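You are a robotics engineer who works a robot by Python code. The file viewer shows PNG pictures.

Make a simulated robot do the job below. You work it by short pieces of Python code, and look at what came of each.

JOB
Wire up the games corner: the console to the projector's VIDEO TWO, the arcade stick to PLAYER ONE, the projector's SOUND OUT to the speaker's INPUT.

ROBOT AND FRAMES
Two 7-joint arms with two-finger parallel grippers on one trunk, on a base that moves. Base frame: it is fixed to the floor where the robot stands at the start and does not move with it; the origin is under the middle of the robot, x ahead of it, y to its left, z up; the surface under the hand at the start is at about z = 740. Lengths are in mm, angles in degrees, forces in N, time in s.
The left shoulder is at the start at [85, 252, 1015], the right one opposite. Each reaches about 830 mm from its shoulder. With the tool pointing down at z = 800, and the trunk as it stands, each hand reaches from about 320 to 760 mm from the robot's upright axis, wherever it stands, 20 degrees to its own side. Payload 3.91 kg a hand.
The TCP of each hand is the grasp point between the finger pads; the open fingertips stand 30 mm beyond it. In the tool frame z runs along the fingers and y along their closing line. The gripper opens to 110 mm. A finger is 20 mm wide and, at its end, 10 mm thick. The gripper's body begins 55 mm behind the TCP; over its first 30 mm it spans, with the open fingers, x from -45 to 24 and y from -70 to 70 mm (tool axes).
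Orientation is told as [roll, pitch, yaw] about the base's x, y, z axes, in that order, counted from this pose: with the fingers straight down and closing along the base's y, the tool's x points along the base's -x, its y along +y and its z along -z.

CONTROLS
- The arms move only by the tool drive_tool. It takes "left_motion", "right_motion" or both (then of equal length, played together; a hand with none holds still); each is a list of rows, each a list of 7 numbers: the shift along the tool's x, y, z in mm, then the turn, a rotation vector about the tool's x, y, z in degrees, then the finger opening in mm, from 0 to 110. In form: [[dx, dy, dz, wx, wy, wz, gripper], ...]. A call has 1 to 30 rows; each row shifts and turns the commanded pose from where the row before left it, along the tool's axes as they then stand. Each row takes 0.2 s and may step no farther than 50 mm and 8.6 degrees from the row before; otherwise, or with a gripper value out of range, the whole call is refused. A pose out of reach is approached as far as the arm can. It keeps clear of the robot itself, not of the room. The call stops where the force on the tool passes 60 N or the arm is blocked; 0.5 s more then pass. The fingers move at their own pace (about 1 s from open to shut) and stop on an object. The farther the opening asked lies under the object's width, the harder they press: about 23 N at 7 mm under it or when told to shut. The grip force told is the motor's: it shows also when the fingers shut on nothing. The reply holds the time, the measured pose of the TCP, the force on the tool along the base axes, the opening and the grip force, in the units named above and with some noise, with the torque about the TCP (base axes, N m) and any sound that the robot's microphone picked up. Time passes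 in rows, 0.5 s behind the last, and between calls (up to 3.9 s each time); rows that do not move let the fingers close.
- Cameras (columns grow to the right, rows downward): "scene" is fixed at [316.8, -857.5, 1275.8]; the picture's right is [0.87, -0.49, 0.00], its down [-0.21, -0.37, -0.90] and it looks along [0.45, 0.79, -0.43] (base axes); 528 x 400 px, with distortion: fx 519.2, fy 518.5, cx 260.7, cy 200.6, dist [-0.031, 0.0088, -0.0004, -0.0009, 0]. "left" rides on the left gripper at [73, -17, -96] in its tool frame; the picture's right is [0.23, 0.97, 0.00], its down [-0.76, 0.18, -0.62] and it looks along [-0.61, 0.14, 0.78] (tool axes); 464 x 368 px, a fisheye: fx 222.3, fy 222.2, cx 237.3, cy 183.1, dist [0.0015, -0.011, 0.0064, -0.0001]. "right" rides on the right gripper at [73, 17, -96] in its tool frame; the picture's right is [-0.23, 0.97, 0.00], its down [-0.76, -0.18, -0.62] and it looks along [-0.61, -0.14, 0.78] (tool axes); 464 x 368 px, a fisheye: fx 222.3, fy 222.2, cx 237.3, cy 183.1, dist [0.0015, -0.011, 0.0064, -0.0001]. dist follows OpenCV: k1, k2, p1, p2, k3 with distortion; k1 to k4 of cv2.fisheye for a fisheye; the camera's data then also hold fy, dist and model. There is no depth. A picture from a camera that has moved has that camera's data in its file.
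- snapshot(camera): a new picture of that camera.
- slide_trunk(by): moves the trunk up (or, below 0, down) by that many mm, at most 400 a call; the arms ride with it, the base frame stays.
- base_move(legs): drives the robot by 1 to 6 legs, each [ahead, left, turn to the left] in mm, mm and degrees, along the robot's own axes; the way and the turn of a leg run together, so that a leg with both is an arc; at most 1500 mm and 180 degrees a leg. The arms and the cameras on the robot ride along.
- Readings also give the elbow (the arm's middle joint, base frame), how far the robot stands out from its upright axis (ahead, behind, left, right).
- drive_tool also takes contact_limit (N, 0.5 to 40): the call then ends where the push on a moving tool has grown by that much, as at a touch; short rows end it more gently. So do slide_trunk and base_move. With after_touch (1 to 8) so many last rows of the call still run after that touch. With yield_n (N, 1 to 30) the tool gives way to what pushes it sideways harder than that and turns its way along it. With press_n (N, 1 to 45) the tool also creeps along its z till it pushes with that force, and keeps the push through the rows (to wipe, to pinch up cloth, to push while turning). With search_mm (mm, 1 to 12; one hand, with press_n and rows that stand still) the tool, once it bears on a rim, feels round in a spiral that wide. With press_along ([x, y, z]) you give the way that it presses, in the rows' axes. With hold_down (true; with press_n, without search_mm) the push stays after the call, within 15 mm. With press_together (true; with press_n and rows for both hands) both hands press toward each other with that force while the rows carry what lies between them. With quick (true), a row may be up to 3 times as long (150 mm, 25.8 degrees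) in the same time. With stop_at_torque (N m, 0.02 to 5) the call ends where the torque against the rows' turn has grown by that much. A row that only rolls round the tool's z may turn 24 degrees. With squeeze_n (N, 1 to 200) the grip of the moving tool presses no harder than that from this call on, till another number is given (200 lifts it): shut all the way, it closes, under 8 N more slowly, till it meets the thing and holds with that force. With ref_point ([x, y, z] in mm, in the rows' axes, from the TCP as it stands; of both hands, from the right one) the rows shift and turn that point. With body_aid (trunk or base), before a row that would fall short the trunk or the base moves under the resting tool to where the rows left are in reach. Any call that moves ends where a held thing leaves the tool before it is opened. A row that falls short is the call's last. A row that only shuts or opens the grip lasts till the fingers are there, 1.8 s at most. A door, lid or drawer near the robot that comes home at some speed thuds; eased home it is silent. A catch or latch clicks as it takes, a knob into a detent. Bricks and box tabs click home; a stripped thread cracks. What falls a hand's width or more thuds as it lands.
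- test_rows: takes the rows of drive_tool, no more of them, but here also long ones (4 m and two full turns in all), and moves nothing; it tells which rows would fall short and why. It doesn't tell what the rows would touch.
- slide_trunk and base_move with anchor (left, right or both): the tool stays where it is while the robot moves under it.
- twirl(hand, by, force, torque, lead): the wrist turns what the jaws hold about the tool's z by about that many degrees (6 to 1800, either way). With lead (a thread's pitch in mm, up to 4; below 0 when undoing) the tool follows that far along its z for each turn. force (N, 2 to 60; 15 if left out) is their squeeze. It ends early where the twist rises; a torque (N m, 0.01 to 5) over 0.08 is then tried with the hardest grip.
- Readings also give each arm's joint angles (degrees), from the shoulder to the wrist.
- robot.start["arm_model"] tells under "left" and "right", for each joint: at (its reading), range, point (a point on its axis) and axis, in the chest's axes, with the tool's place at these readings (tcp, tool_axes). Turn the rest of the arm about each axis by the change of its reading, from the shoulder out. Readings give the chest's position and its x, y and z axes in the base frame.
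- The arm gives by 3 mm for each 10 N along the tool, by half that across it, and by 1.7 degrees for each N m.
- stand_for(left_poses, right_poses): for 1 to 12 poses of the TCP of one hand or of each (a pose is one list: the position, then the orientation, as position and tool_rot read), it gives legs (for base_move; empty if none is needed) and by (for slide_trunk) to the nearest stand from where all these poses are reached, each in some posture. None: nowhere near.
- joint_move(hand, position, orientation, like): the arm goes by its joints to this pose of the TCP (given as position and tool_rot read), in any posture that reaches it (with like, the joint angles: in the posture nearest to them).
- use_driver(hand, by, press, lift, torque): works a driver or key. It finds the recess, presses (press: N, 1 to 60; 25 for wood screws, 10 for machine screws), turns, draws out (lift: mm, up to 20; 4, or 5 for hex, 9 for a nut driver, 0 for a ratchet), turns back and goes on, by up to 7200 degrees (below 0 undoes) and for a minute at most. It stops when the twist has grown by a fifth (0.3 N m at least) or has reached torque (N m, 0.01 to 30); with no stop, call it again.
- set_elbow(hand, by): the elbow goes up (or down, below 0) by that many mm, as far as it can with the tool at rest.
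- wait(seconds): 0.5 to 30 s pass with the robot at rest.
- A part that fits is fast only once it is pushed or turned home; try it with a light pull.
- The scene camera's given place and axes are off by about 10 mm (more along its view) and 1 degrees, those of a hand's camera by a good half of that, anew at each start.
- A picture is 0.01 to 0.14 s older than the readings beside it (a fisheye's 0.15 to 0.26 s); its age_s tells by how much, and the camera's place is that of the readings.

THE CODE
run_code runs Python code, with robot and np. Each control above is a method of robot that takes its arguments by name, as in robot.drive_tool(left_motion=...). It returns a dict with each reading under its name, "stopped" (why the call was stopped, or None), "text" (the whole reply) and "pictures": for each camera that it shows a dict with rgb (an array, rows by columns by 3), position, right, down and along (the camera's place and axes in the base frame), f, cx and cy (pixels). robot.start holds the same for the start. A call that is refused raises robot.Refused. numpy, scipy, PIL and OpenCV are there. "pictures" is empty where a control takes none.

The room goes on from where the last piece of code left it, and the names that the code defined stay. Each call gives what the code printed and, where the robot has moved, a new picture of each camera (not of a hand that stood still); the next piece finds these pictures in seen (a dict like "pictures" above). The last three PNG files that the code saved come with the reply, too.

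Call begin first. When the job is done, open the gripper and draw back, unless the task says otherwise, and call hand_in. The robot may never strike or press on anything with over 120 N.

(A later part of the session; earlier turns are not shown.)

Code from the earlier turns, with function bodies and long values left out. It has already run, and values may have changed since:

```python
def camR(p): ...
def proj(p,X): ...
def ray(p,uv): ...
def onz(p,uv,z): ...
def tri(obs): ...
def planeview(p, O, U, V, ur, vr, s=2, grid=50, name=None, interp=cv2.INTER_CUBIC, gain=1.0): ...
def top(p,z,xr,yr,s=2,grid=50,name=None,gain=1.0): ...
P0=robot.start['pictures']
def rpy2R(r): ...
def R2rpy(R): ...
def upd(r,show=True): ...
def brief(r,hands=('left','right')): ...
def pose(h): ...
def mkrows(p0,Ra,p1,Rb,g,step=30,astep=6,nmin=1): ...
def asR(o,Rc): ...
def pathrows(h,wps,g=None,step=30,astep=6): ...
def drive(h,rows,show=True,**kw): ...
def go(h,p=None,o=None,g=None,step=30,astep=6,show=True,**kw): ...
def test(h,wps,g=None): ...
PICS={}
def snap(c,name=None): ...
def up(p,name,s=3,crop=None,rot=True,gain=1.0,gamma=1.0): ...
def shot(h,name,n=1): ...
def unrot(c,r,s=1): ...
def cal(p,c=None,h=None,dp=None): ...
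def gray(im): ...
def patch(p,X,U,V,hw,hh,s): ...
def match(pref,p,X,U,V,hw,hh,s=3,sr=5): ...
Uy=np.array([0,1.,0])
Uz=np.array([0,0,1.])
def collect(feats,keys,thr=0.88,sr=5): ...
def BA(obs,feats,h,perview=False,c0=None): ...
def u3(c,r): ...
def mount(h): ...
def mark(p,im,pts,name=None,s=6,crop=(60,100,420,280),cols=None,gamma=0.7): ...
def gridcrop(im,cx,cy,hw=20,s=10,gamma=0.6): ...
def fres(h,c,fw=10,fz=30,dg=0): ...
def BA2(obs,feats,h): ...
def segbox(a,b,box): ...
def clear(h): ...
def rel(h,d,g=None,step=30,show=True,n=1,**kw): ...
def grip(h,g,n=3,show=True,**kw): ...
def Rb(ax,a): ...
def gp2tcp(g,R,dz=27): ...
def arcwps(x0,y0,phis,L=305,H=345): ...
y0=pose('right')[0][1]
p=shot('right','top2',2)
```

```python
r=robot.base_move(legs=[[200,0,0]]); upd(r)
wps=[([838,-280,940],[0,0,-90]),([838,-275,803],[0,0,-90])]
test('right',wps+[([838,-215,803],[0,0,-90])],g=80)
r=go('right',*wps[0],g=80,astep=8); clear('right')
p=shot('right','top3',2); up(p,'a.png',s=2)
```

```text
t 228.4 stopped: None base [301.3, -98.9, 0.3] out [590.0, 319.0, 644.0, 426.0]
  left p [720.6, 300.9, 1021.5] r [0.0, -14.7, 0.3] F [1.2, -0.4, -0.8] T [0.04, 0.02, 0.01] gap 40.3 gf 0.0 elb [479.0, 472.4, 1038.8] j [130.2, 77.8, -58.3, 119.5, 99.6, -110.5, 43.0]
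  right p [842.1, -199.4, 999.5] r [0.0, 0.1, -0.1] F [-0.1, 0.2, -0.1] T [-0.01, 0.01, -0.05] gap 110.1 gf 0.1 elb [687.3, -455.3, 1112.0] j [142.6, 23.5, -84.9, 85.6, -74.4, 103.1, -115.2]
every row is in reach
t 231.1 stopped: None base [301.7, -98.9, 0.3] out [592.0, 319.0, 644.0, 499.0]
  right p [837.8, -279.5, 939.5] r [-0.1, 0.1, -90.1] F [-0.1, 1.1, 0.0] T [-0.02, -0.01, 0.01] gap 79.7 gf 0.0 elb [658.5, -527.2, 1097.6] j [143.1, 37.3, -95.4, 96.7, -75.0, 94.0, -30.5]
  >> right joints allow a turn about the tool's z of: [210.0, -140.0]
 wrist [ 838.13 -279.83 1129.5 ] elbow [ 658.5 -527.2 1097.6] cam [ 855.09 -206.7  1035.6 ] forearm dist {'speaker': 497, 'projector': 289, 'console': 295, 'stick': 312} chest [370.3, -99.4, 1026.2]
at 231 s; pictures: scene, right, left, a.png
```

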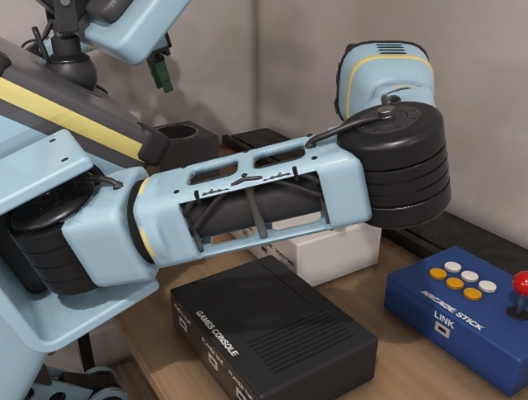

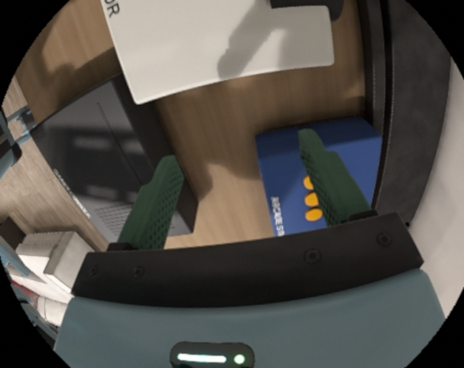

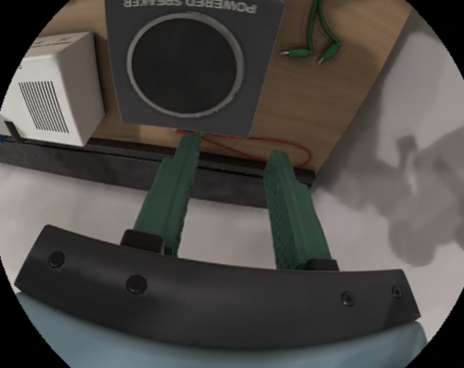

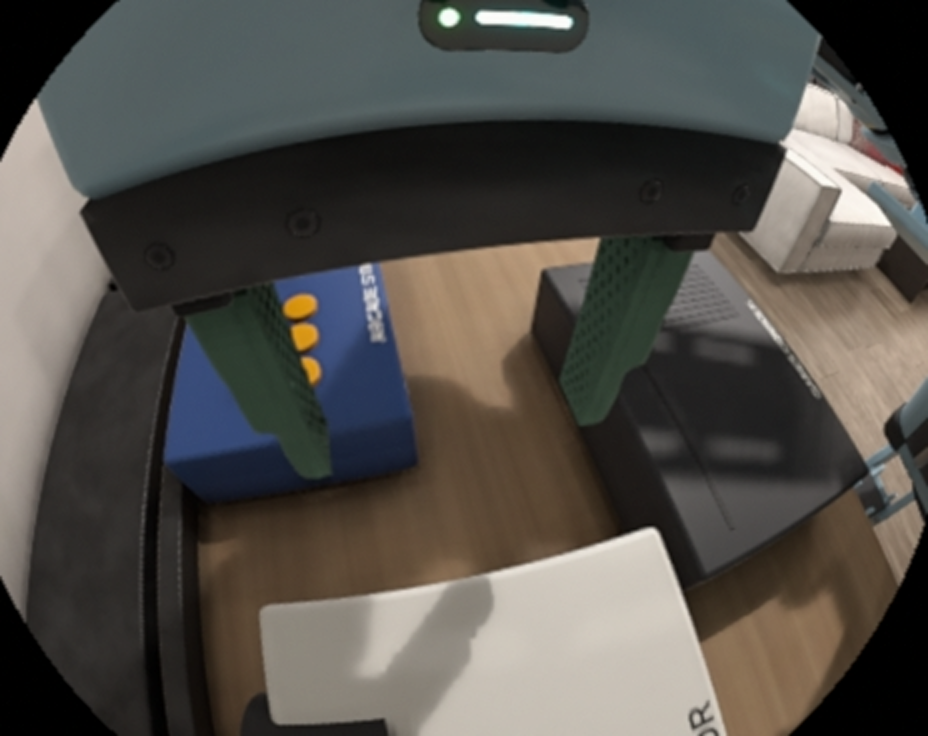

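```python
pc=cal(PICS['top3'])
print(onz(pc,unrot(657,528,2),840),onz(pc,unrot(261,606,2),840),'stick',onz(pc,unrot(416,462,2),740),onz(pc,unrot(200,503,2),740))
r=go('right',[840,-275,803],[0,0,-90],step=15); clear('right')
r=rel('right',[0,25,0],step=1.5,contact_limit=4)
y0=pose('right')[0][1]
r=rel('right',[0,25,0],step=1.5,contact_limit=38)
print('moved',pose('right')[0][1]-y0)
```

```text
[ 745.98 -242.    840.  ] [ 930.74 -246.2   840.  ] stick [ 846.13 -356.74  740.  ] [1017.83 -349.7   740.  ]
t 233.5 stopped: None base [301.8, -98.9, 0.3] out [595.0, 319.0, 644.0, 502.0]
  right p [840.9, -276.6, 803.1] r [-0.1, 0.0, -90.0] F [-0.9, -0.4, 0.7] T [0.01, 0.03, -0.02] gap 79.7 gf 0.1 elb [667.5, -529.5, 1033.2] j [129.8, 37.4, -100.3, 99.3, -87.3, 82.2, -28.6]
  >> right joints allow a turn about the tool's z of: [200.0, -140.0]
 wrist [ 841.23 -276.6   993.1 ] elbow [ 667.5 -529.5 1033.2] cam [ 858.07 -203.6   899.07] forearm dist {'speaker': 451, 'projector': 153, 'console': 203, 'stick': 190} chest [370.5, -99.3, 1026.1]
t 237.3 stopped: stopped in row 17 (right hand): the force on the tool changed by as much as was asked; the commanded pose now lies on the row's line, as far along as the tool got base [301.8, -98.9, 0.3] out [594.0, 319.0, 644.0, 486.0]
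  right p [841.2, -254.7, 801.4] r [0.0, 0.0, -89.8] F [-0.3, -1.5, 0.0] T [0.01, 0.02, 0.03] gap 79.7 gf 0.1 elb [682.2, -511.0, 1036.0] j [130.9, 34.3, -101.2, 98.5, -86.3, 81.5, -26.6]
  >> right joints allow a turn about the tool's z of: [200.0, -140.0]
  >> stopped in row 17 (right hand): the force on the tool changed by as much as was asked; the commanded pose now lies on the row's line, as far along as the tool got
t 241.2 stopped: None base [301.8, -98.9, 0.3] out [595.0, 319.0, 643.0, 472.0]
  right p [842.1, -237.0, 801.6] r [-0.1, 0.0, -90.0] F [-0.4, -15.8, -0.1] T [0.19, -0.07, 0.07] gap 79.7 gf 0.0 elb [685.4, -499.1, 1035.4] j [130.4, 31.5, -100.6, 97.3, -86.4, 81.7, -24.8]
  >> right joints allow a turn about the tool's z of: [210.0, -140.0]
moved 17.69999999999999
at 241 s; pictures: scene, right
```

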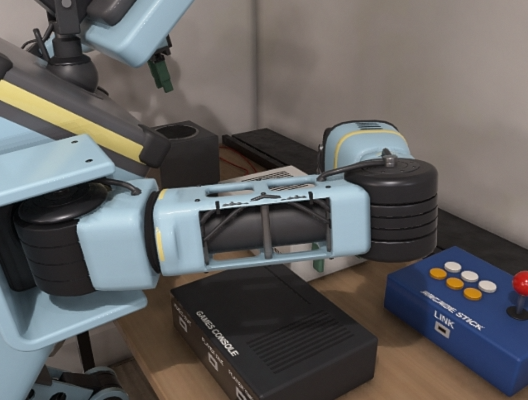

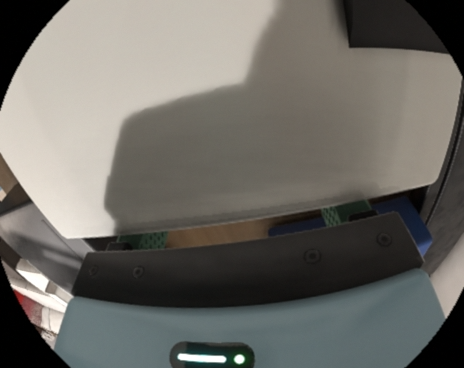

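```python
r=rel('right',[0,17,0],step=1.5,contact_limit=38)
m=pose('right')[0][1]-y0; print('moved',m)
if m<32:
    r=rel('right',[0,36-m+4,0],step=1.5,contact_limit=38); print('moved',pose('right')[0][1]-y0)
r=rel('right',[0,-30,0],step=8,show=False)
r=go('right',[838,-245,940],[0,0,-90],show=False)
r=go('right',[740,-130,1050],[0,0,0],g=110,astep=8,show=False)
p=shot('right','top4',2)
top(cal(p),840,(700,960),(-280,120),3,20,'a.png',gain=1.0);
```

```text
t 244.1 stopped: None base [301.8, -98.9, 0.3] out [595.0, 319.0, 642.0, 458.0]
  right p [841.4, -220.0, 802.2] r [-0.2, 0.0, -90.1] F [0.7, -17.2, -0.4] T [0.22, 0.05, 0.07] gap 79.7 gf 0.6 elb [693.5, -484.6, 1035.1] j [130.1, 28.9, -100.2, 96.0, -86.2, 81.9, -23.4]
  >> right joints allow a turn about the tool's z of: [190.0, -150.0]
moved 34.69999999999999
at 250 s; pictures: scene, right, a.png
```

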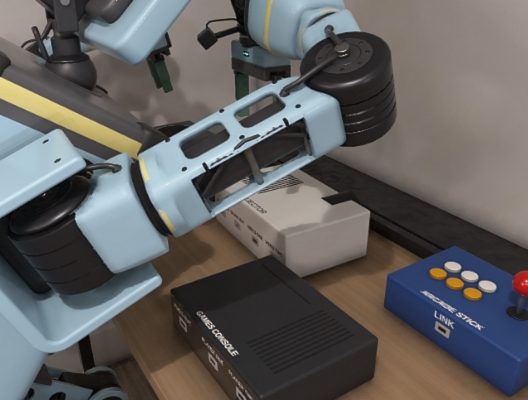

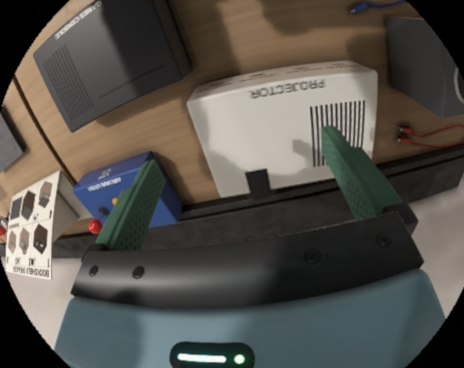

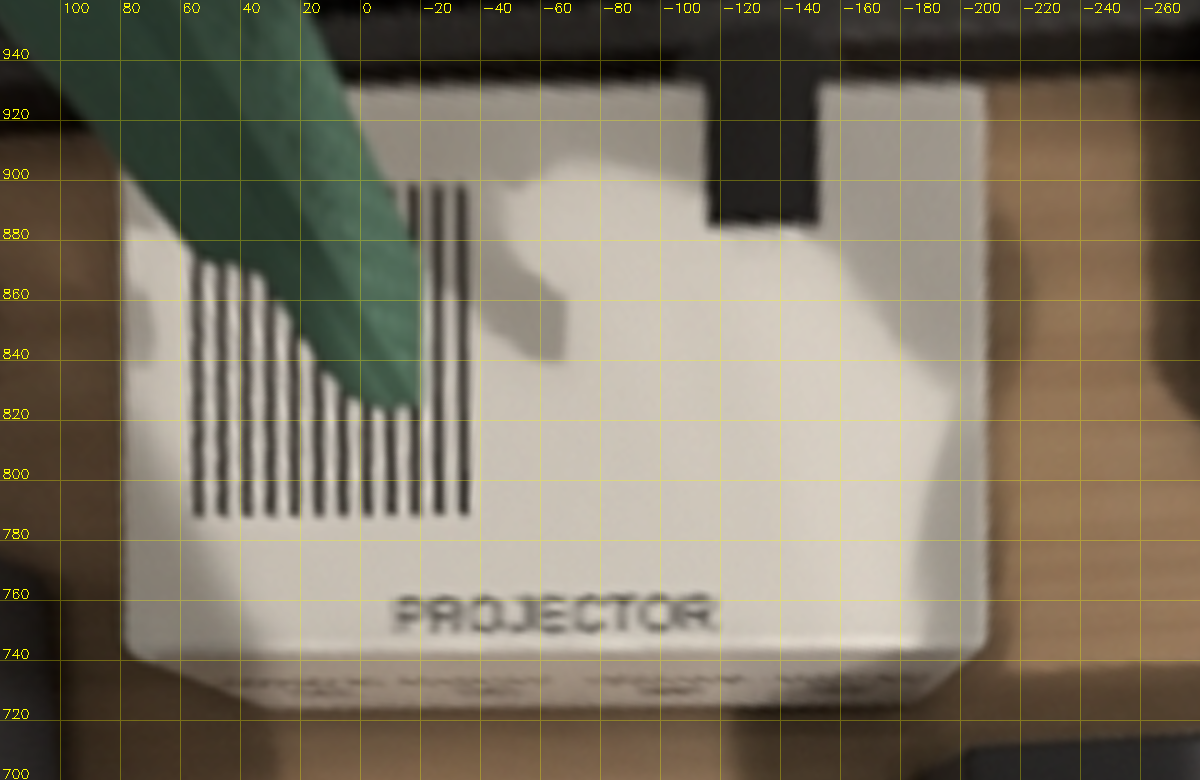

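```python
r=go('right',[720,-300,1050],[0,-15,0],g=110,astep=8,show=False)
wps=[([900,300,1000],[0,0,-45]),([925,330,900],[0,0,-88])]
test('left',wps,g=50)
r=drive('left',pathrows('left',wps,g=50,astep=8)); clear('left')
p=shot('left','l21',3); up(p,'a.png',s=3,gamma=0.7)
top(cal(p),746,(860,1020),(170,540),4,20,'b.png',gain=1.5);
```

```text
every row is in reach
t 254.7 stopped: None base [301.8, -98.9, 0.3] out [681.0, 320.0, 548.0, 548.0]
  left p [925.3, 330.2, 899.2] r [-0.3, 0.0, -88.1] F [0.4, 0.3, -1.0] T [0.01, -0.01, -0.03] gap 50.1 gf 0.1 elb [624.2, 382.7, 1044.7] j [135.4, 49.0, -91.6, 64.9, 93.5, -98.3, -72.1]
  >> left joints allow a turn about the tool's z of: [100.0, -240.0]
 wrist [ 926.29  330.23 1089.2 ] elbow [ 624.2  382.7 1044.7] cam [906.39 402.61 995.29] forearm dist {'speaker': 147, 'projector': 376, 'console': 584, 'stick': 733} chest [373.1, -98.1, 1017.2]
at 255 s; pictures: scene, right, left, a.png, b.png
```

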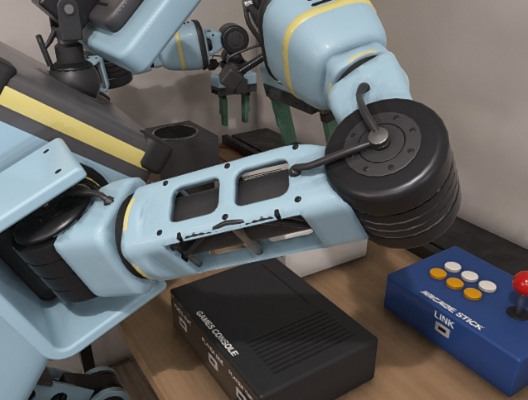

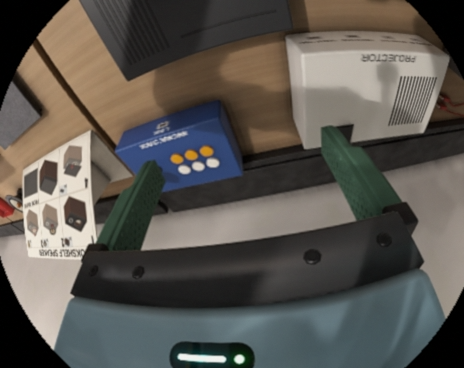

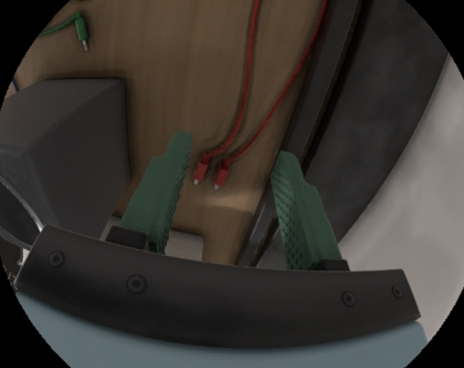

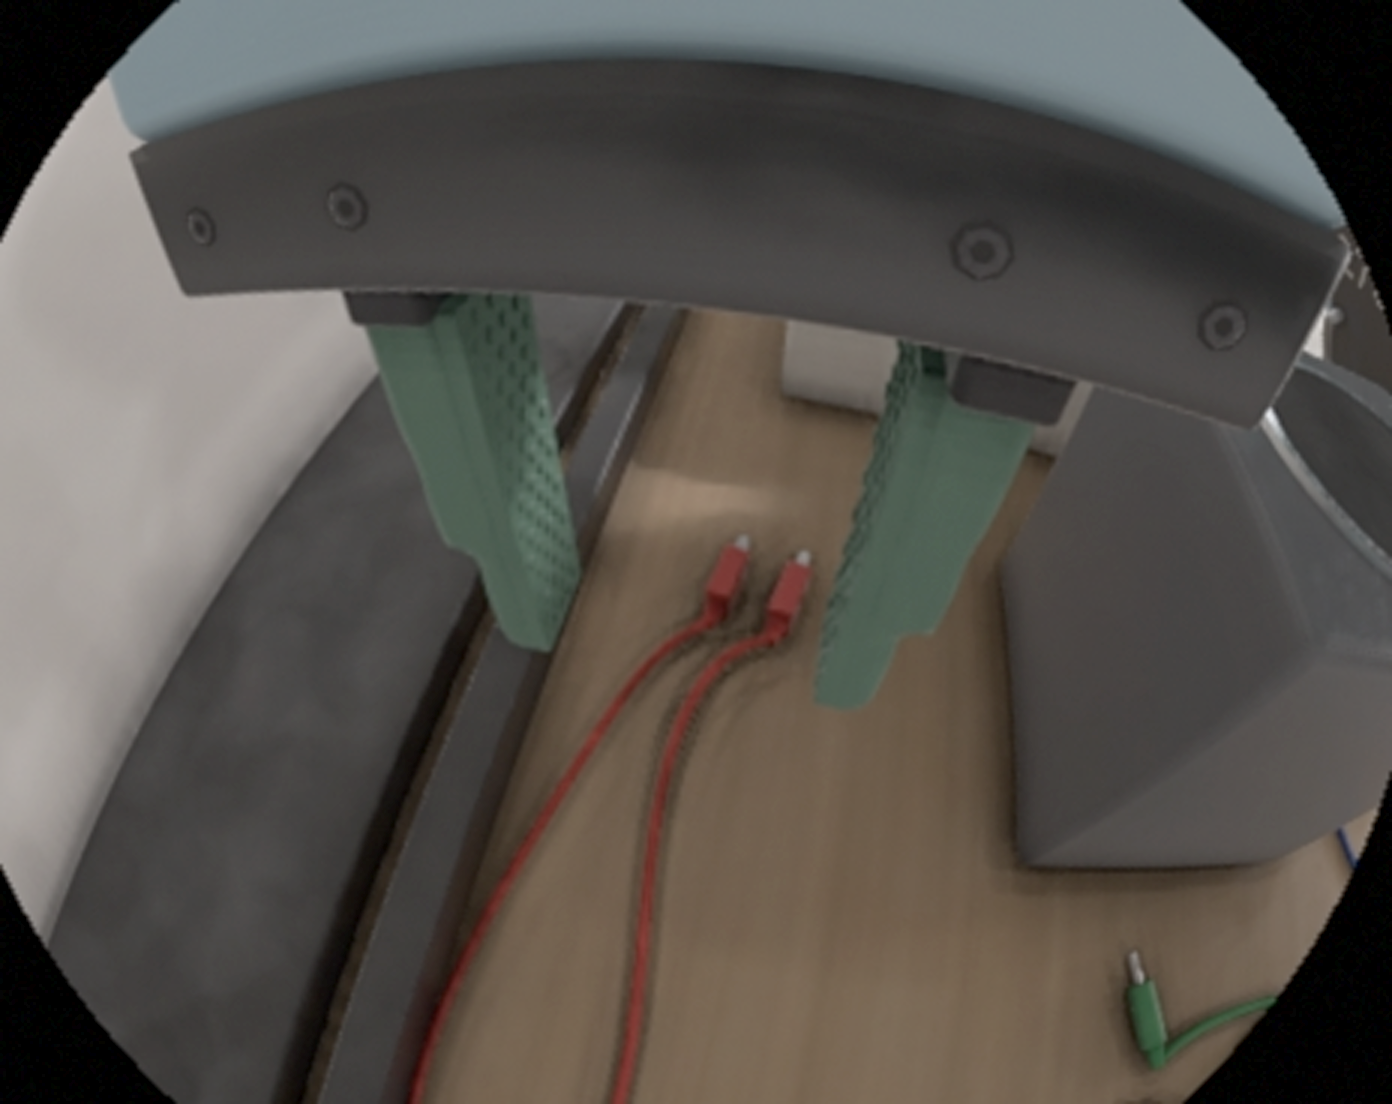

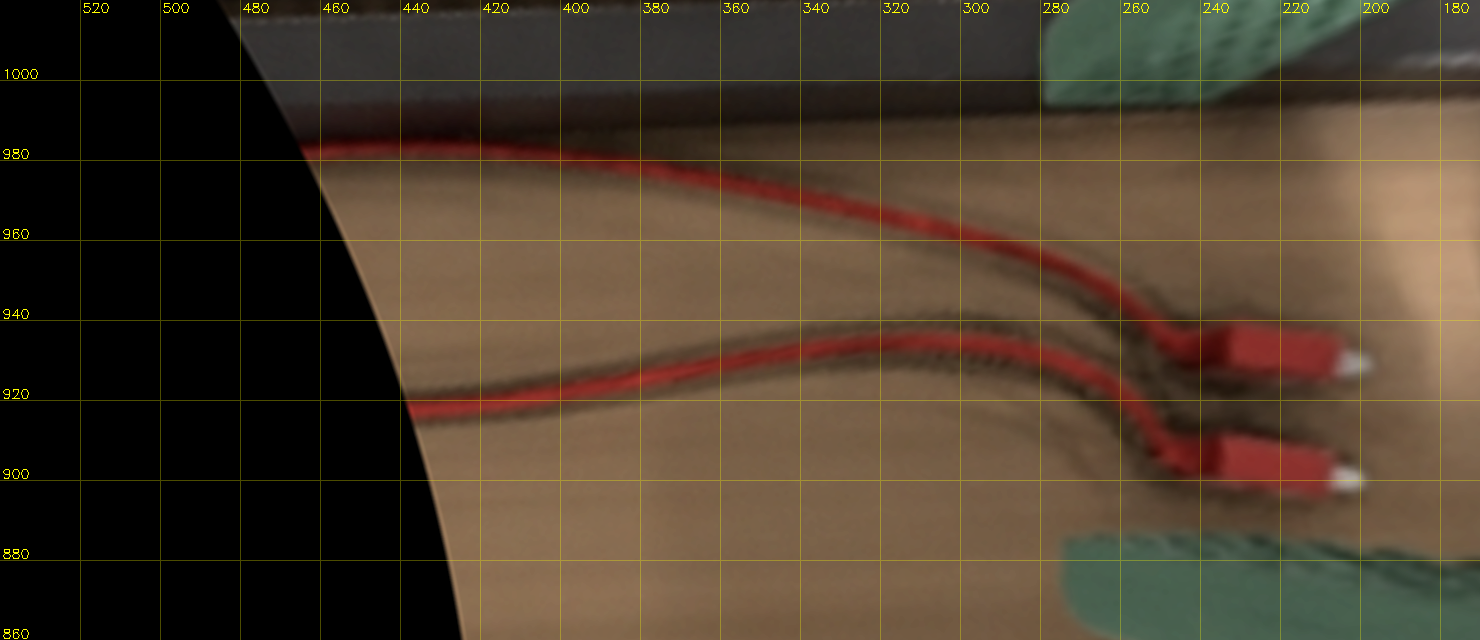

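```python
wps=[([920,400,900],[0,0,0]),([920,462,880],[0,0,95]),([920,465,815],[0,0,95])]
test('left',wps+[([920,468,770],[0,0,95])],g=24)
r=drive('left',pathrows('left',wps[:2],g=24,astep=8)); clear('left')
r=go('left',*wps[2]); clear('left')
p=shot('left','l22',3)
top(cal(p),742.5,(880,1000),(380,540),7,10,'b.png',gain=1.5);
```

```text
every row is in reach
t 260.5 stopped: None base [301.8, -98.9, 0.3] out [676.0, 320.0, 607.0, 548.0]
  left p [919.3, 463.7, 881.9] r [-0.1, -0.3, 95.2] F [0.1, 0.1, 0.2] T [0.0, 0.0, 0.01] gap 24.2 gf 0.0 elb [620.2, 391.9, 1038.4] j [134.4, 50.5, -94.4, 43.0, 91.8, -95.7, 87.4]
  >> left joints allow a turn about the tool's z of: [260.0, -80.0]
 wrist [ 919.06  462.68 1071.9 ] elbow [ 620.2  391.9 1038.4] cam [942.72 392.03 977.55] forearm dist {'speaker': 147, 'projector': 415, 'console': 603, 'stick': 808} chest [373.1, -98.1, 1017.1]
t 261.5 stopped: None base [301.8, -98.9, 0.3] out [677.0, 319.0, 608.0, 549.0]
  left p [920.3, 463.3, 813.9] r [-0.4, 0.1, 94.7] F [-0.2, -0.6, -0.5] T [0.01, -0.01, -0.02] gap 24.2 gf 0.1 elb [617.0, 394.7, 1012.6] j [125.8, 51.2, -93.5, 43.8, 92.6, -87.9, 87.2]
  >> left joints allow a turn about the tool's z of: [260.0, -80.0]
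 wrist [ 918.95  463.52 1003.9 ] elbow [ 617.   394.7 1012.6] cam [942.54 392.05 910.14] forearm dist {'speaker': 126, 'projector': 404, 'console': 596, 'stick': 802} chest [371.2, -99.6, 1022.5]
at 262 s; pictures: scene, left, b.png
```

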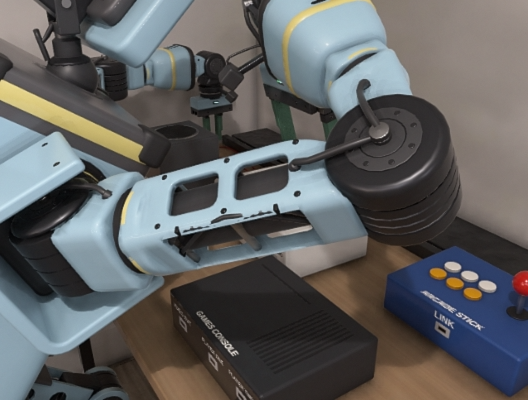

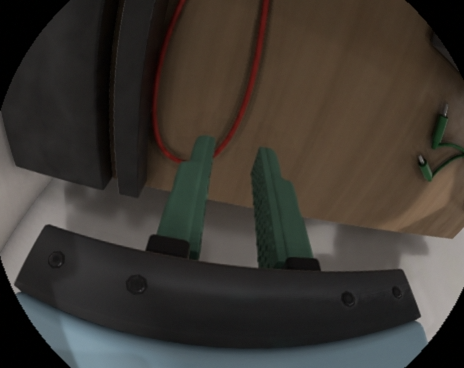

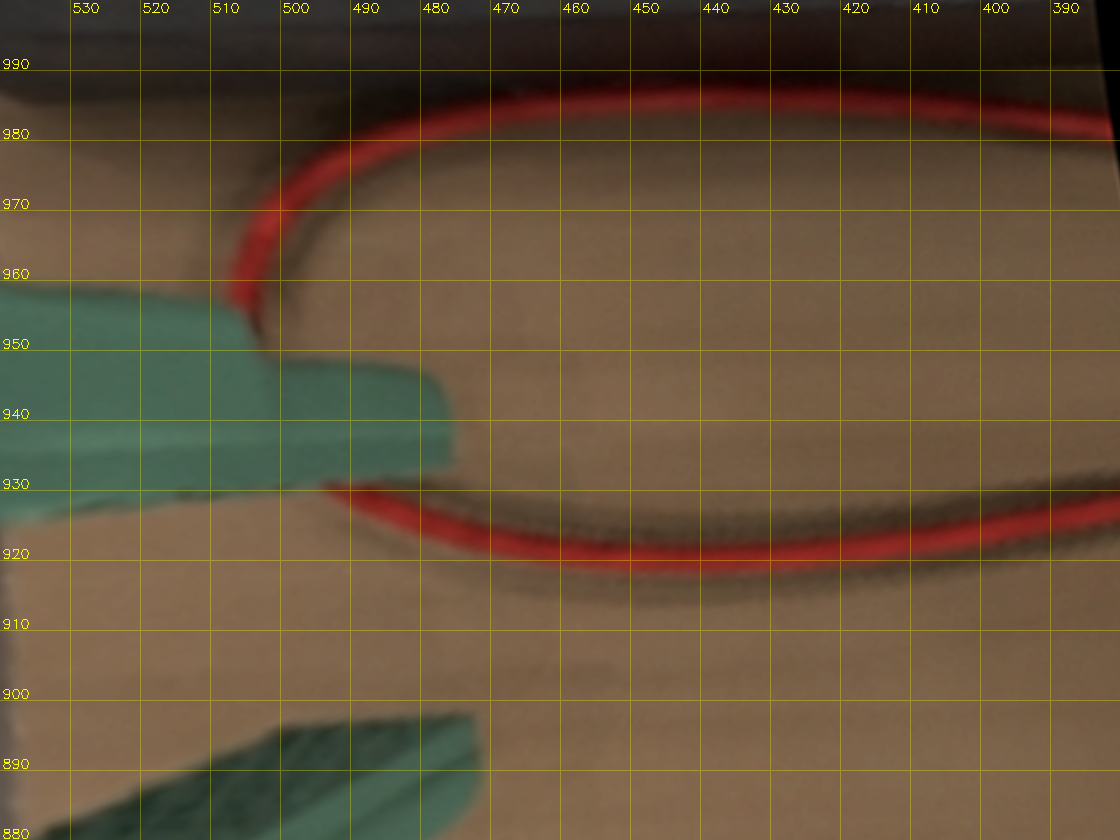

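```python
r=robot.set_elbow(hand='left',by=35); upd(r,False); clear('left')
go('left',[924,473,782],[0,0,76],g=20,step=12); clear('left')
r=rel('left',[0,0,-17],step=1.0,contact_limit=4); clear('left')
grip('left',0,5)
r=rel('left',[0,-10,40],step=8)
p=shot('left','l23',2); up(p,'a.png',s=2,gamma=0.7)
```

```text
wrist [ 920.82  464.13 1007.3 ] elbow [ 628.4  386.4 1047.7] cam [943.93 392.46 913.58] forearm dist {'speaker': 150, 'projector': 410, 'console': 601, 'stick': 802} chest [368.7, -99.0, 1032.9]
t 264.2 stopped: None base [301.8, -98.9, 0.3] out [682.0, 318.0, 618.0, 550.0]
  left p [923.6, 471.4, 778.2] r [-0.3, 0.0, 76.1] F [0.4, 0.0, 0.7] T [0.02, -0.01, -0.02] gap 20.1 gf 0.1 elb [634.4, 374.2, 1023.4] j [127.3, 46.5, -114.8, 36.0, 110.0, -78.2, 63.0]
  >> left joints allow a turn about the tool's z of: [230.0, -110.0]
 wrist [922.63 471.64 968.2 ] elbow [ 634.4  374.2 1023.4] cam [922.08 396.57 874.29] forearm dist {'speaker': 123, 'projector': 389, 'console': 581, 'stick': 784} chest [369.2, -98.4, 1031.5]
t 267.3 stopped: stopped in row 13 (left hand): the force on the tool changed by as much as was asked; the commanded pose now lies on the row's line, as far along as the tool got base [301.8, -98.9, 0.3] out [682.0, 318.0, 619.0, 550.0]
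  left p [923.2, 472.5, 769.9] r [-0.1, 0.0, 76.1] F [0.4, -0.3, 1.1] T [0.01, 0.02, 0.02] gap 20.1 gf 0.1 elb [634.8, 376.2, 1014.0] j [126.1, 46.2, -114.3, 35.2, 109.9, -77.6, 62.6]
  >> left joints allow a turn about the tool's z of: [230.0, -110.0]
  >> stopped in row 13 (left hand): the force on the tool changed by as much as was asked; the commanded pose now lies on the row's line, as far along as the tool got
 wrist [922.88 472.58 959.9 ] elbow [ 634.8  376.2 1014. ] cam [922.   397.59 865.93] forearm dist {'speaker': 116, 'projector': 386, 'console': 579, 'stick': 783} chest [369.2, -98.4, 1031.5]
t 268.6 stopped: None base [301.8, -98.9, 0.3] out [682.0, 318.0, 619.0, 550.0]
  left p [923.2, 472.6, 769.9] r [-0.1, 0.0, 76.1] F [-0.3, -0.3, -1.4] T [0.0, 0.01, -0.02] gap 3.1 gf 23.0 elb [634.8, 376.2, 1014.0] j [126.1, 46.3, -114.3, 35.2, 109.9, -77.6, 62.7]
  >> left joints allow a turn about the tool's z of: [230.0, -110.0]
t 270.2 stopped: None base [301.8, -98.9, 0.3] out [682.0, 318.0, 609.0, 550.0]
  left p [923.8, 463.0, 810.4] r [-0.1, 0.0, 76.1] F [-0.2, 0.3, -0.4] T [-0.02, -0.01, 0.01] gap 3.1 gf 22.5 elb [623.1, 385.1, 1038.9] j [131.4, 48.4, -113.7, 41.0, 107.2, -81.2, 66.5]
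  >> left joints allow a turn about the tool's z of: [240.0, -110.0]
at 270 s; pictures: scene, left, a.png
```

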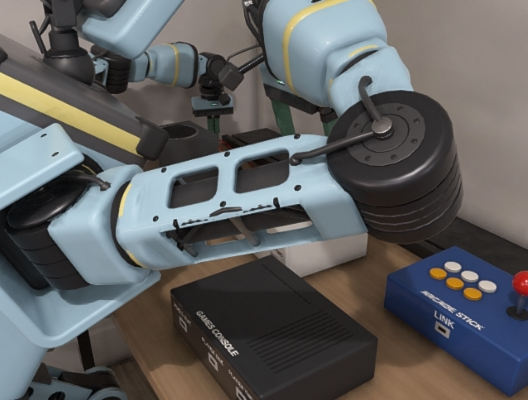

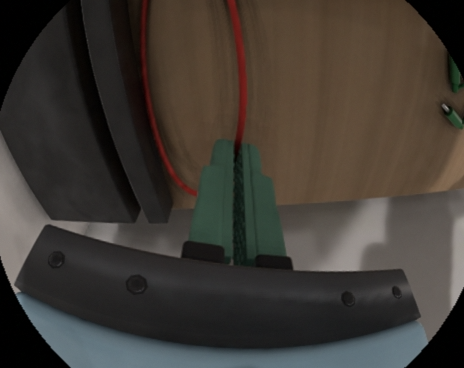

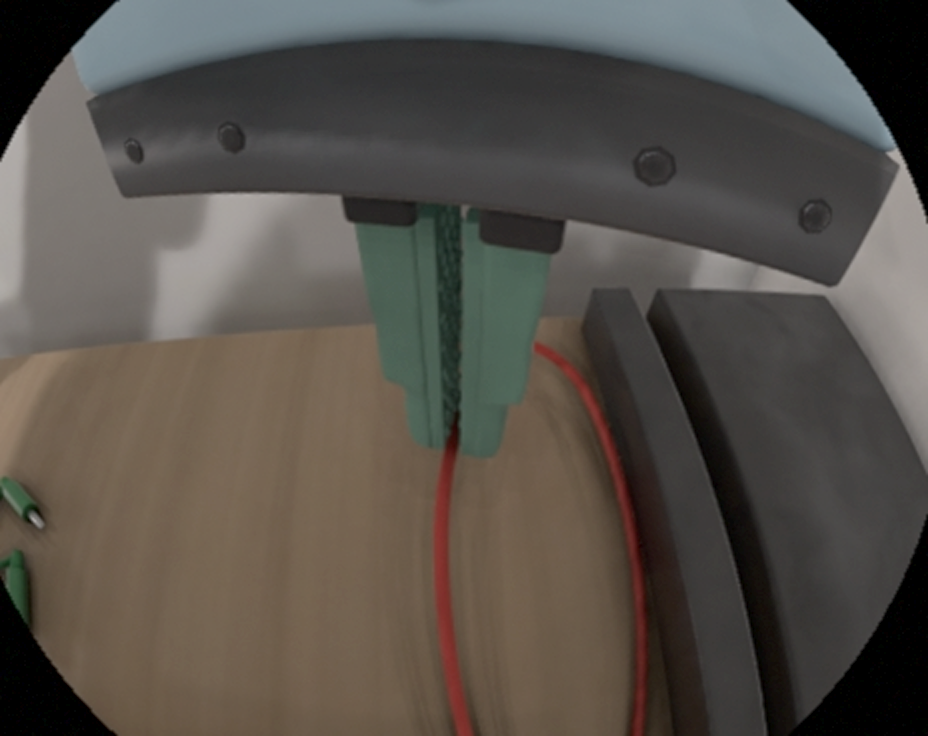

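```python
Ry=rpy2R([0,0,76])
wps=[([915,420,920],Rb('y',-12)@Ry),([910,330,1040],Rb('y',-30)@Ry),([905,260,1150],Rb('y',-45)@Ry),([900,230,1260],Rb('y',-60)@Ry)]
test('left',wps)
r=drive('left',pathrows('left',wps[:3],step=12)); clear('left')
p=shot('left','l24',1); up(p,'a.png',s=2,gamma=0.7)
```

```text
every row is in reach
t 278.2 stopped: None base [301.8, -98.9, 0.3] out [635.0, 319.0, 587.0, 550.0]
  left p [904.8, 260.0, 1148.9] r [-44.0, -9.5, 79.9] F [0.3, 0.3, -0.1] T [-0.03, 0.01, -0.02] gap 3.1 gf 23.1 elb [564.7, 418.5, 1115.6] j [152.2, 57.2, -79.7, 93.9, 80.6, -86.1, 112.3]
  >> left joints allow a turn about the tool's z of: [280.0, -60.0]
 wrist [ 770.9   260.94 1283.7 ] elbow [ 564.7  418.5 1115.6] cam [ 836.22  185.53 1216.61] forearm dist {'speaker': 239, 'projector': 468, 'console': 634, 'stick': 774} chest [371.1, -98.4, 1027.7]
at 278 s; pictures: scene, left, a.png
```

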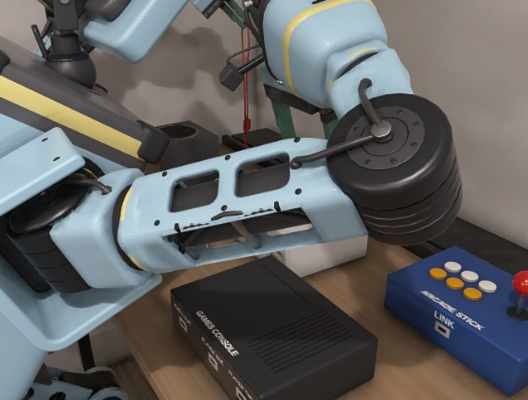

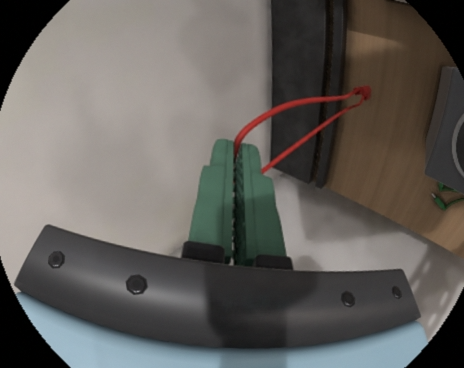

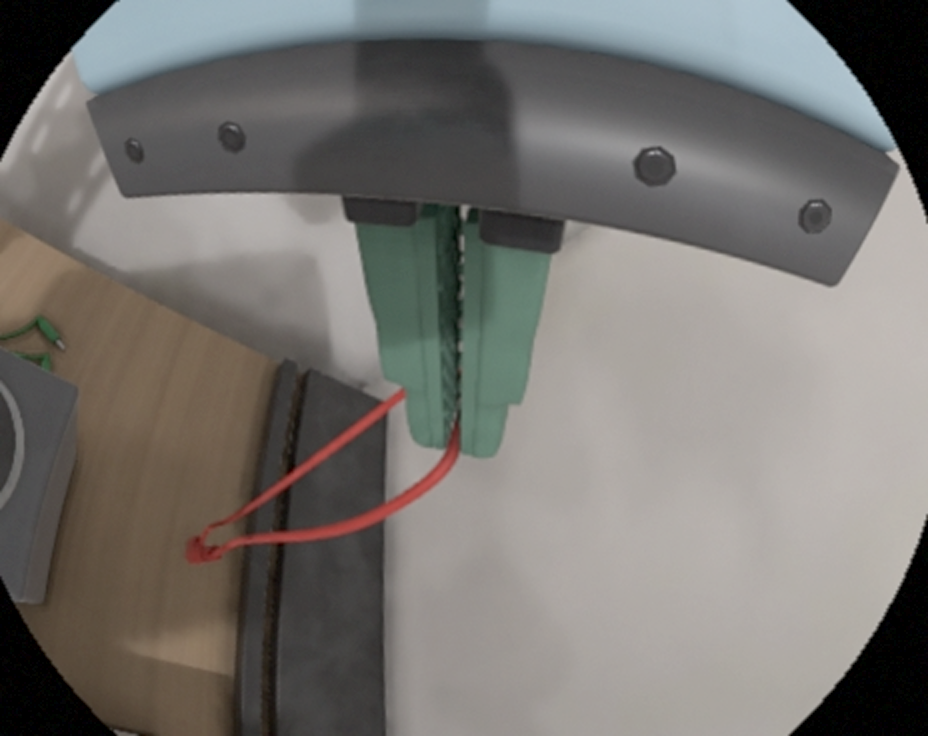

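```python
R4=Rb('y',-60)@Ry
wps=[([895,230,1270],R4),([885,110,1290],R4)]
test('left',wps)
r=drive('left',pathrows('left',wps[:1],step=10)); clear('left')
r=go('right',[760,-200,960],[0,-35,40],show=False,astep=8); clear('right')
p=shot('right','r7',1); up(p,'a.png',s=3,gamma=0.8)
planeview(cal(p),[918,0,0],Uy,Uz,(400,0),(1100,700),2,50,'b.png');
```

```text
every row is in reach
t 282.5 stopped: None base [301.8, -98.9, 0.3] out [627.0, 319.0, 563.0, 549.0]
  left p [895.5, 229.7, 1271.2] r [-59.4, -12.4, 83.0] F [0.3, 0.3, -0.4] T [0.0, 0.01, 0.03] gap 3.1 gf 23.2 elb [589.4, 388.1, 1145.2] j [154.3, 49.1, -65.8, 89.5, 70.3, -89.7, 111.8]
  >> left joints allow a turn about the tool's z of: [280.0, -60.0]
 wrist [ 730.65  229.02 1365.66] elbow [ 589.4  388.1 1145.2] cam [ 811.72  154.42 1317.54] forearm dist {'speaker': 249, 'projector': 480, 'console': 645, 'stick': 807} chest [371.6, -98.9, 1024.5]
 wrist [ 675.89 -269.84 1116.14] elbow [ 641.7 -567.2 1044.3] cam [ 660.69 -260.83  997.22] forearm dist {'speaker': 480, 'projector': 280, 'console': 258, 'stick': 310} chest [371.6, -99.0, 1024.0]
at 284 s; pictures: scene, right, left, a.png, b.png
```

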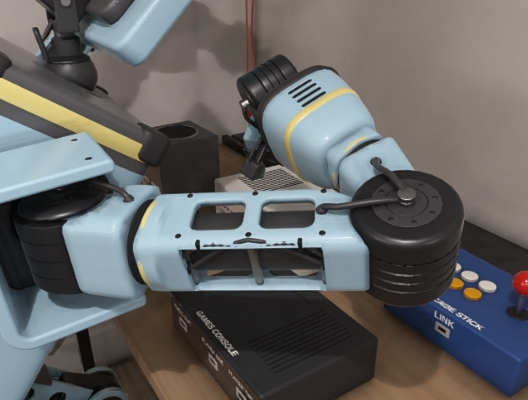

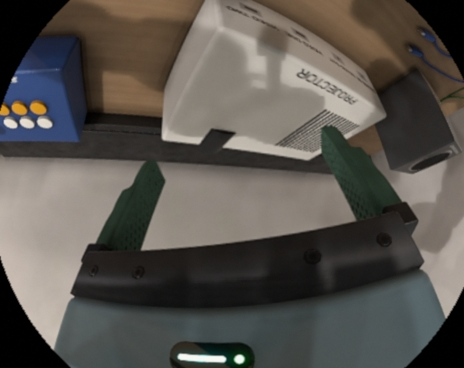

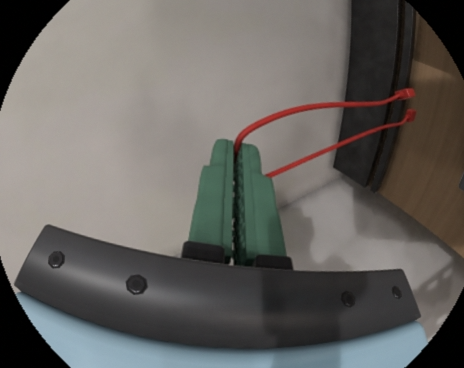

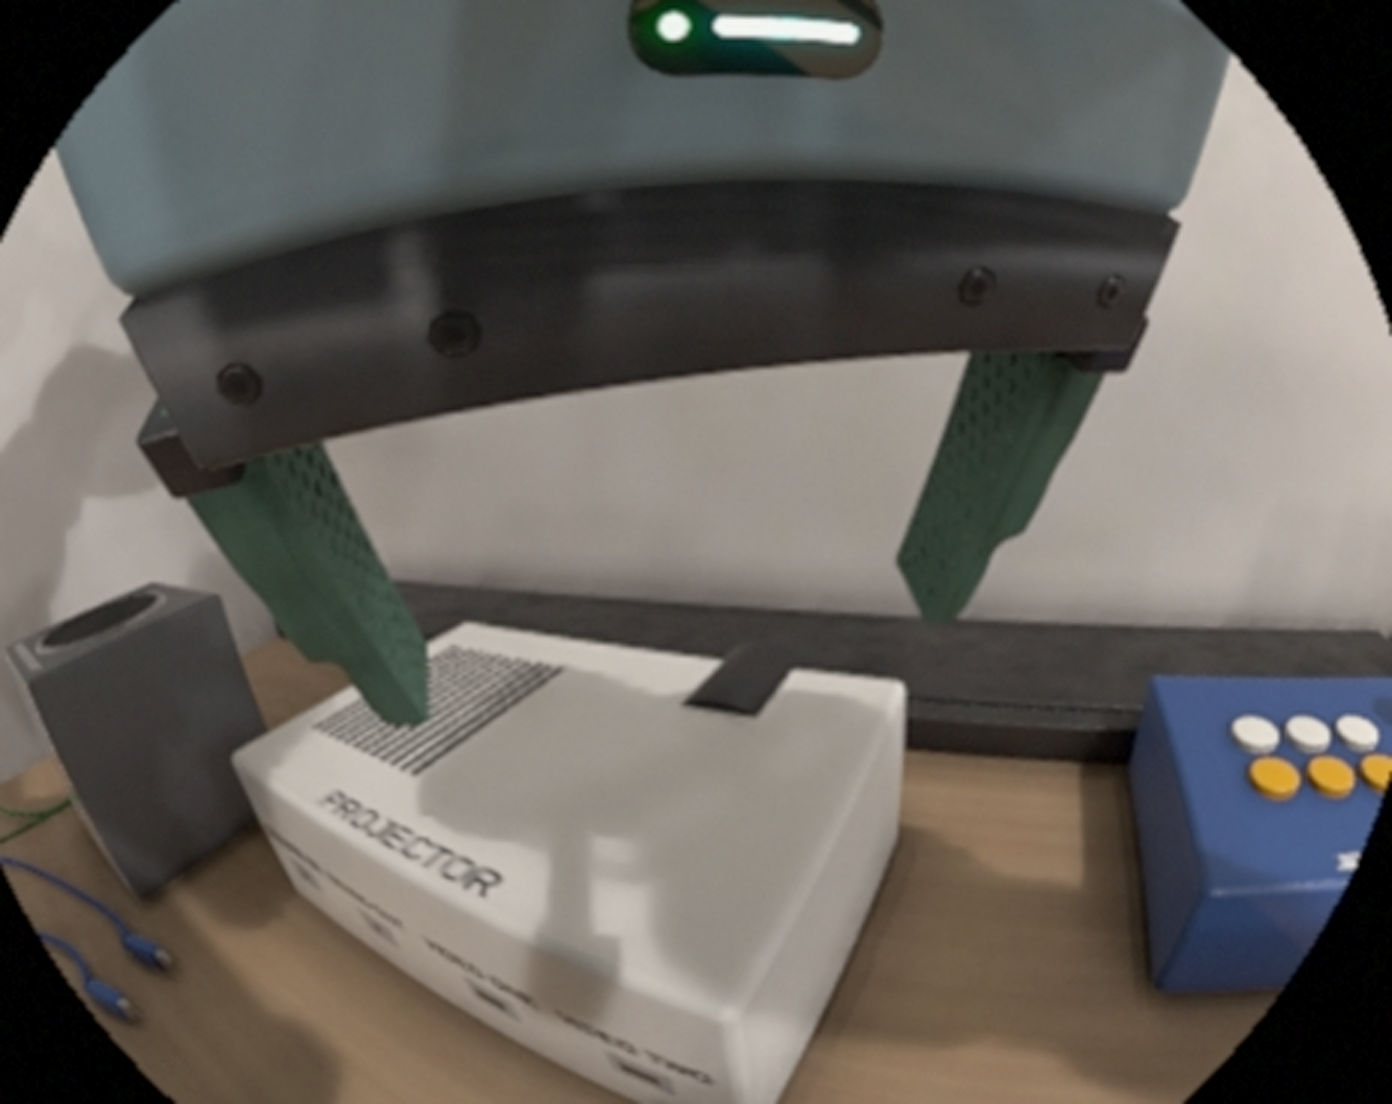

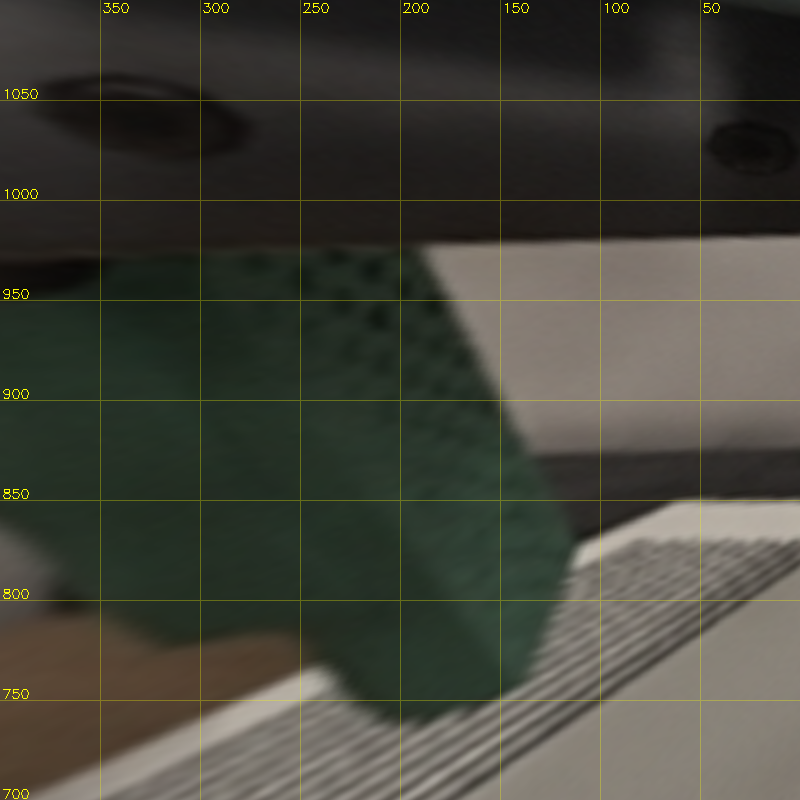

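```python
def onx(p,uv,x):
    r=ray(p,uv); return p['position']+r*(x-p['position'][0])/r[0]
def ony(p,uv,y):
    r=ray(p,uv); return p['position']+r*(y-p['position'][1])/r[1]
print(ony(P0['scene'],(249,122),235))
r=go('right',[740,-430,950],[0,-35,40],show=False,astep=8); clear('right')
r=go('left',[885,115,1290],R4,step=8); clear('left')
p=shot('scene','s3',1); up(p,'a.png',s=4,crop=(150,0,400,200),gamma=0.8)
```

```text
[902.14 235.   904.69]
 wrist [ 657.92 -498.72 1103.58] elbow [ 492.8 -639.4  883.5] cam [ 640.92 -487.78  985.06] forearm dist {'speaker': 691, 'projector': 372, 'console': 216, 'stick': 327} chest [369.6, -100.6, 1026.0]
t 291.8 stopped: None base [301.8, -98.9, 0.3] out [616.0, 319.0, 501.0, 619.0]
  left p [884.7, 117.0, 1289.2] r [-59.5, -12.2, 83.2] F [0.4, -0.2, -1.1] T [-0.01, -0.04, -0.03] gap 3.1 gf 22.8 elb [624.0, 322.3, 1177.9] j [157.0, 35.4, -66.4, 89.1, 67.2, -95.5, 123.8]
  >> left joints allow a turn about the tool's z of: [300.0, -50.0]
 wrist [ 719.73  116.15 1383.45] elbow [ 624.   322.3 1177.9] cam [ 801.1    41.63 1335.71] forearm dist {'speaker': 267, 'projector': 450, 'console': 604, 'stick': 746} chest [369.8, -97.9, 1028.1]
at 292 s; pictures: scene, right, left, a.png
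```

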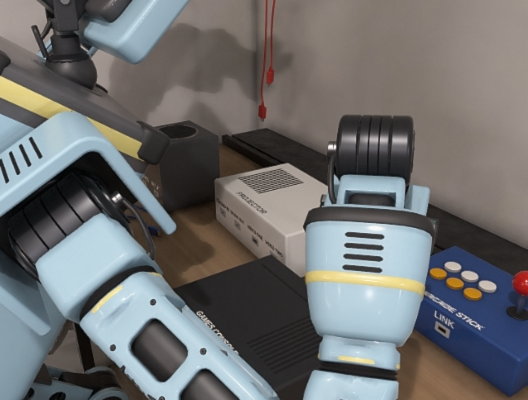

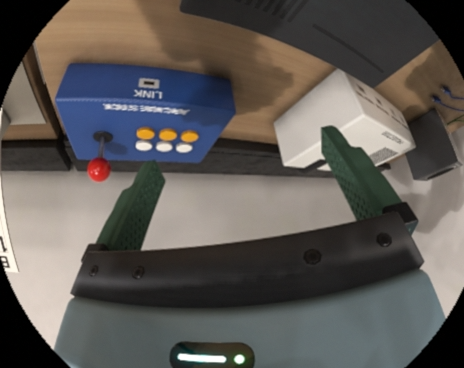

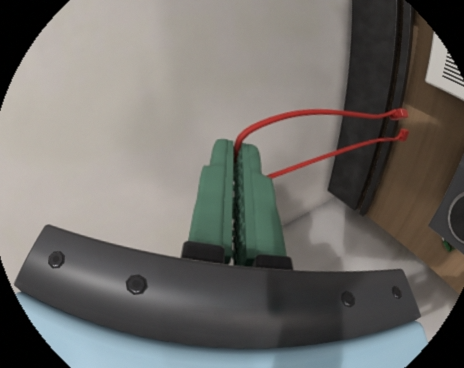

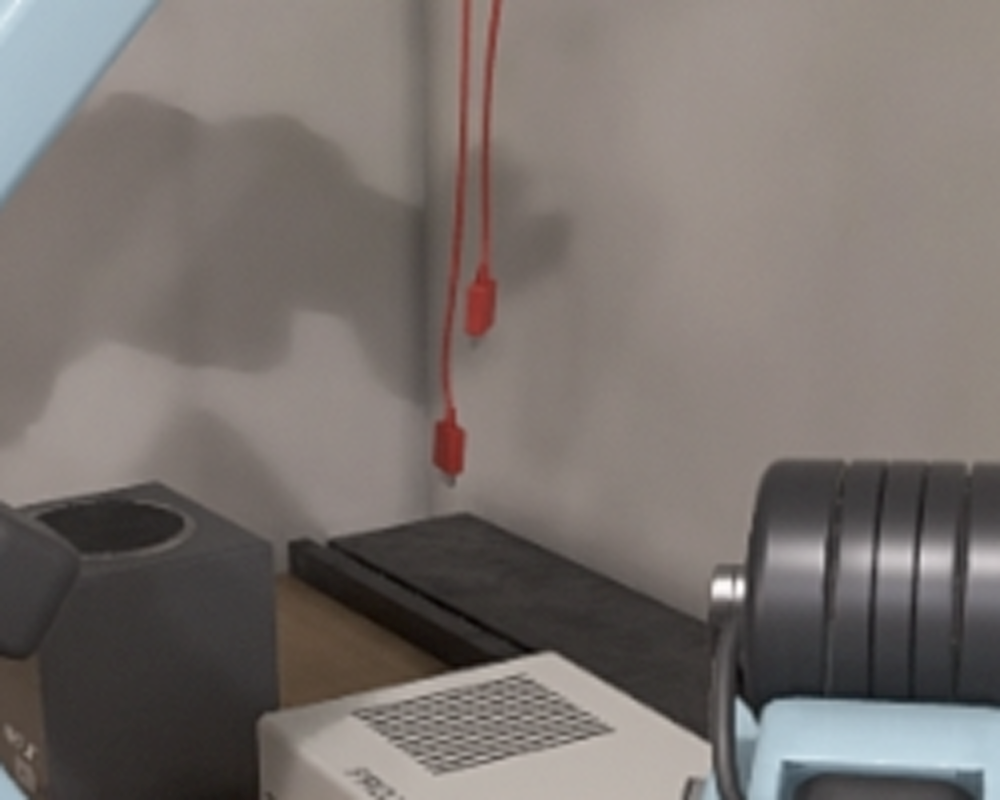

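```python
r=robot.base_move(legs=[[-250,0,0]]); upd(r)
r=go('right',[480,-400,950],[0,-25,0],show=False,astep=8); clear('right')
R5=Rb('y',-50)@rpy2R([0,0,60])
wps=[([630,-70,1180],R5),([600,-60,1080],Rb('y',-40)@rpy2R([0,0,60])),([550,-20,950],Rb('y',-20)@rpy2R([0,0,60])),([500,30,800],rpy2R([0,0,60]))]
test('left',wps)
```

```text
t 296.5 stopped: None base [54.3, -97.8, -0.1] out [616.0, 319.0, 501.0, 619.0]
  left p [636.2, 116.2, 1289.8] r [-59.4, -11.8, 83.1] F [-0.5, -0.8, 0.5] T [-0.03, 0.01, -0.03] gap 3.1 gf 22.8 elb [373.7, 327.8, 1178.3] j [156.9, 35.4, -66.3, 89.0, 67.4, -95.6, 123.9]
  right p [490.5, -429.2, 947.3] r [1.2, -34.8, 38.4] F [-0.8, -0.3, 0.8] T [0.0, 0.0, 0.0] gap 109.8 gf 0.0 elb [245.0, -636.5, 880.7] j [63.5, 58.7, 6.6, 130.9, -92.6, 101.8, -172.8]
 wrist [ 400.   -398.76 1123.27] elbow [ 295.6 -642.   963.3] cam [ 374.17 -382.5  1006.99] forearm dist {'speaker': 650, 'projector': 468, 'console': 305, 'stick': 545} chest [121.4, -99.3, 1028.6]
every row is in reach
at 298 s; pictures: scene, right, left
```

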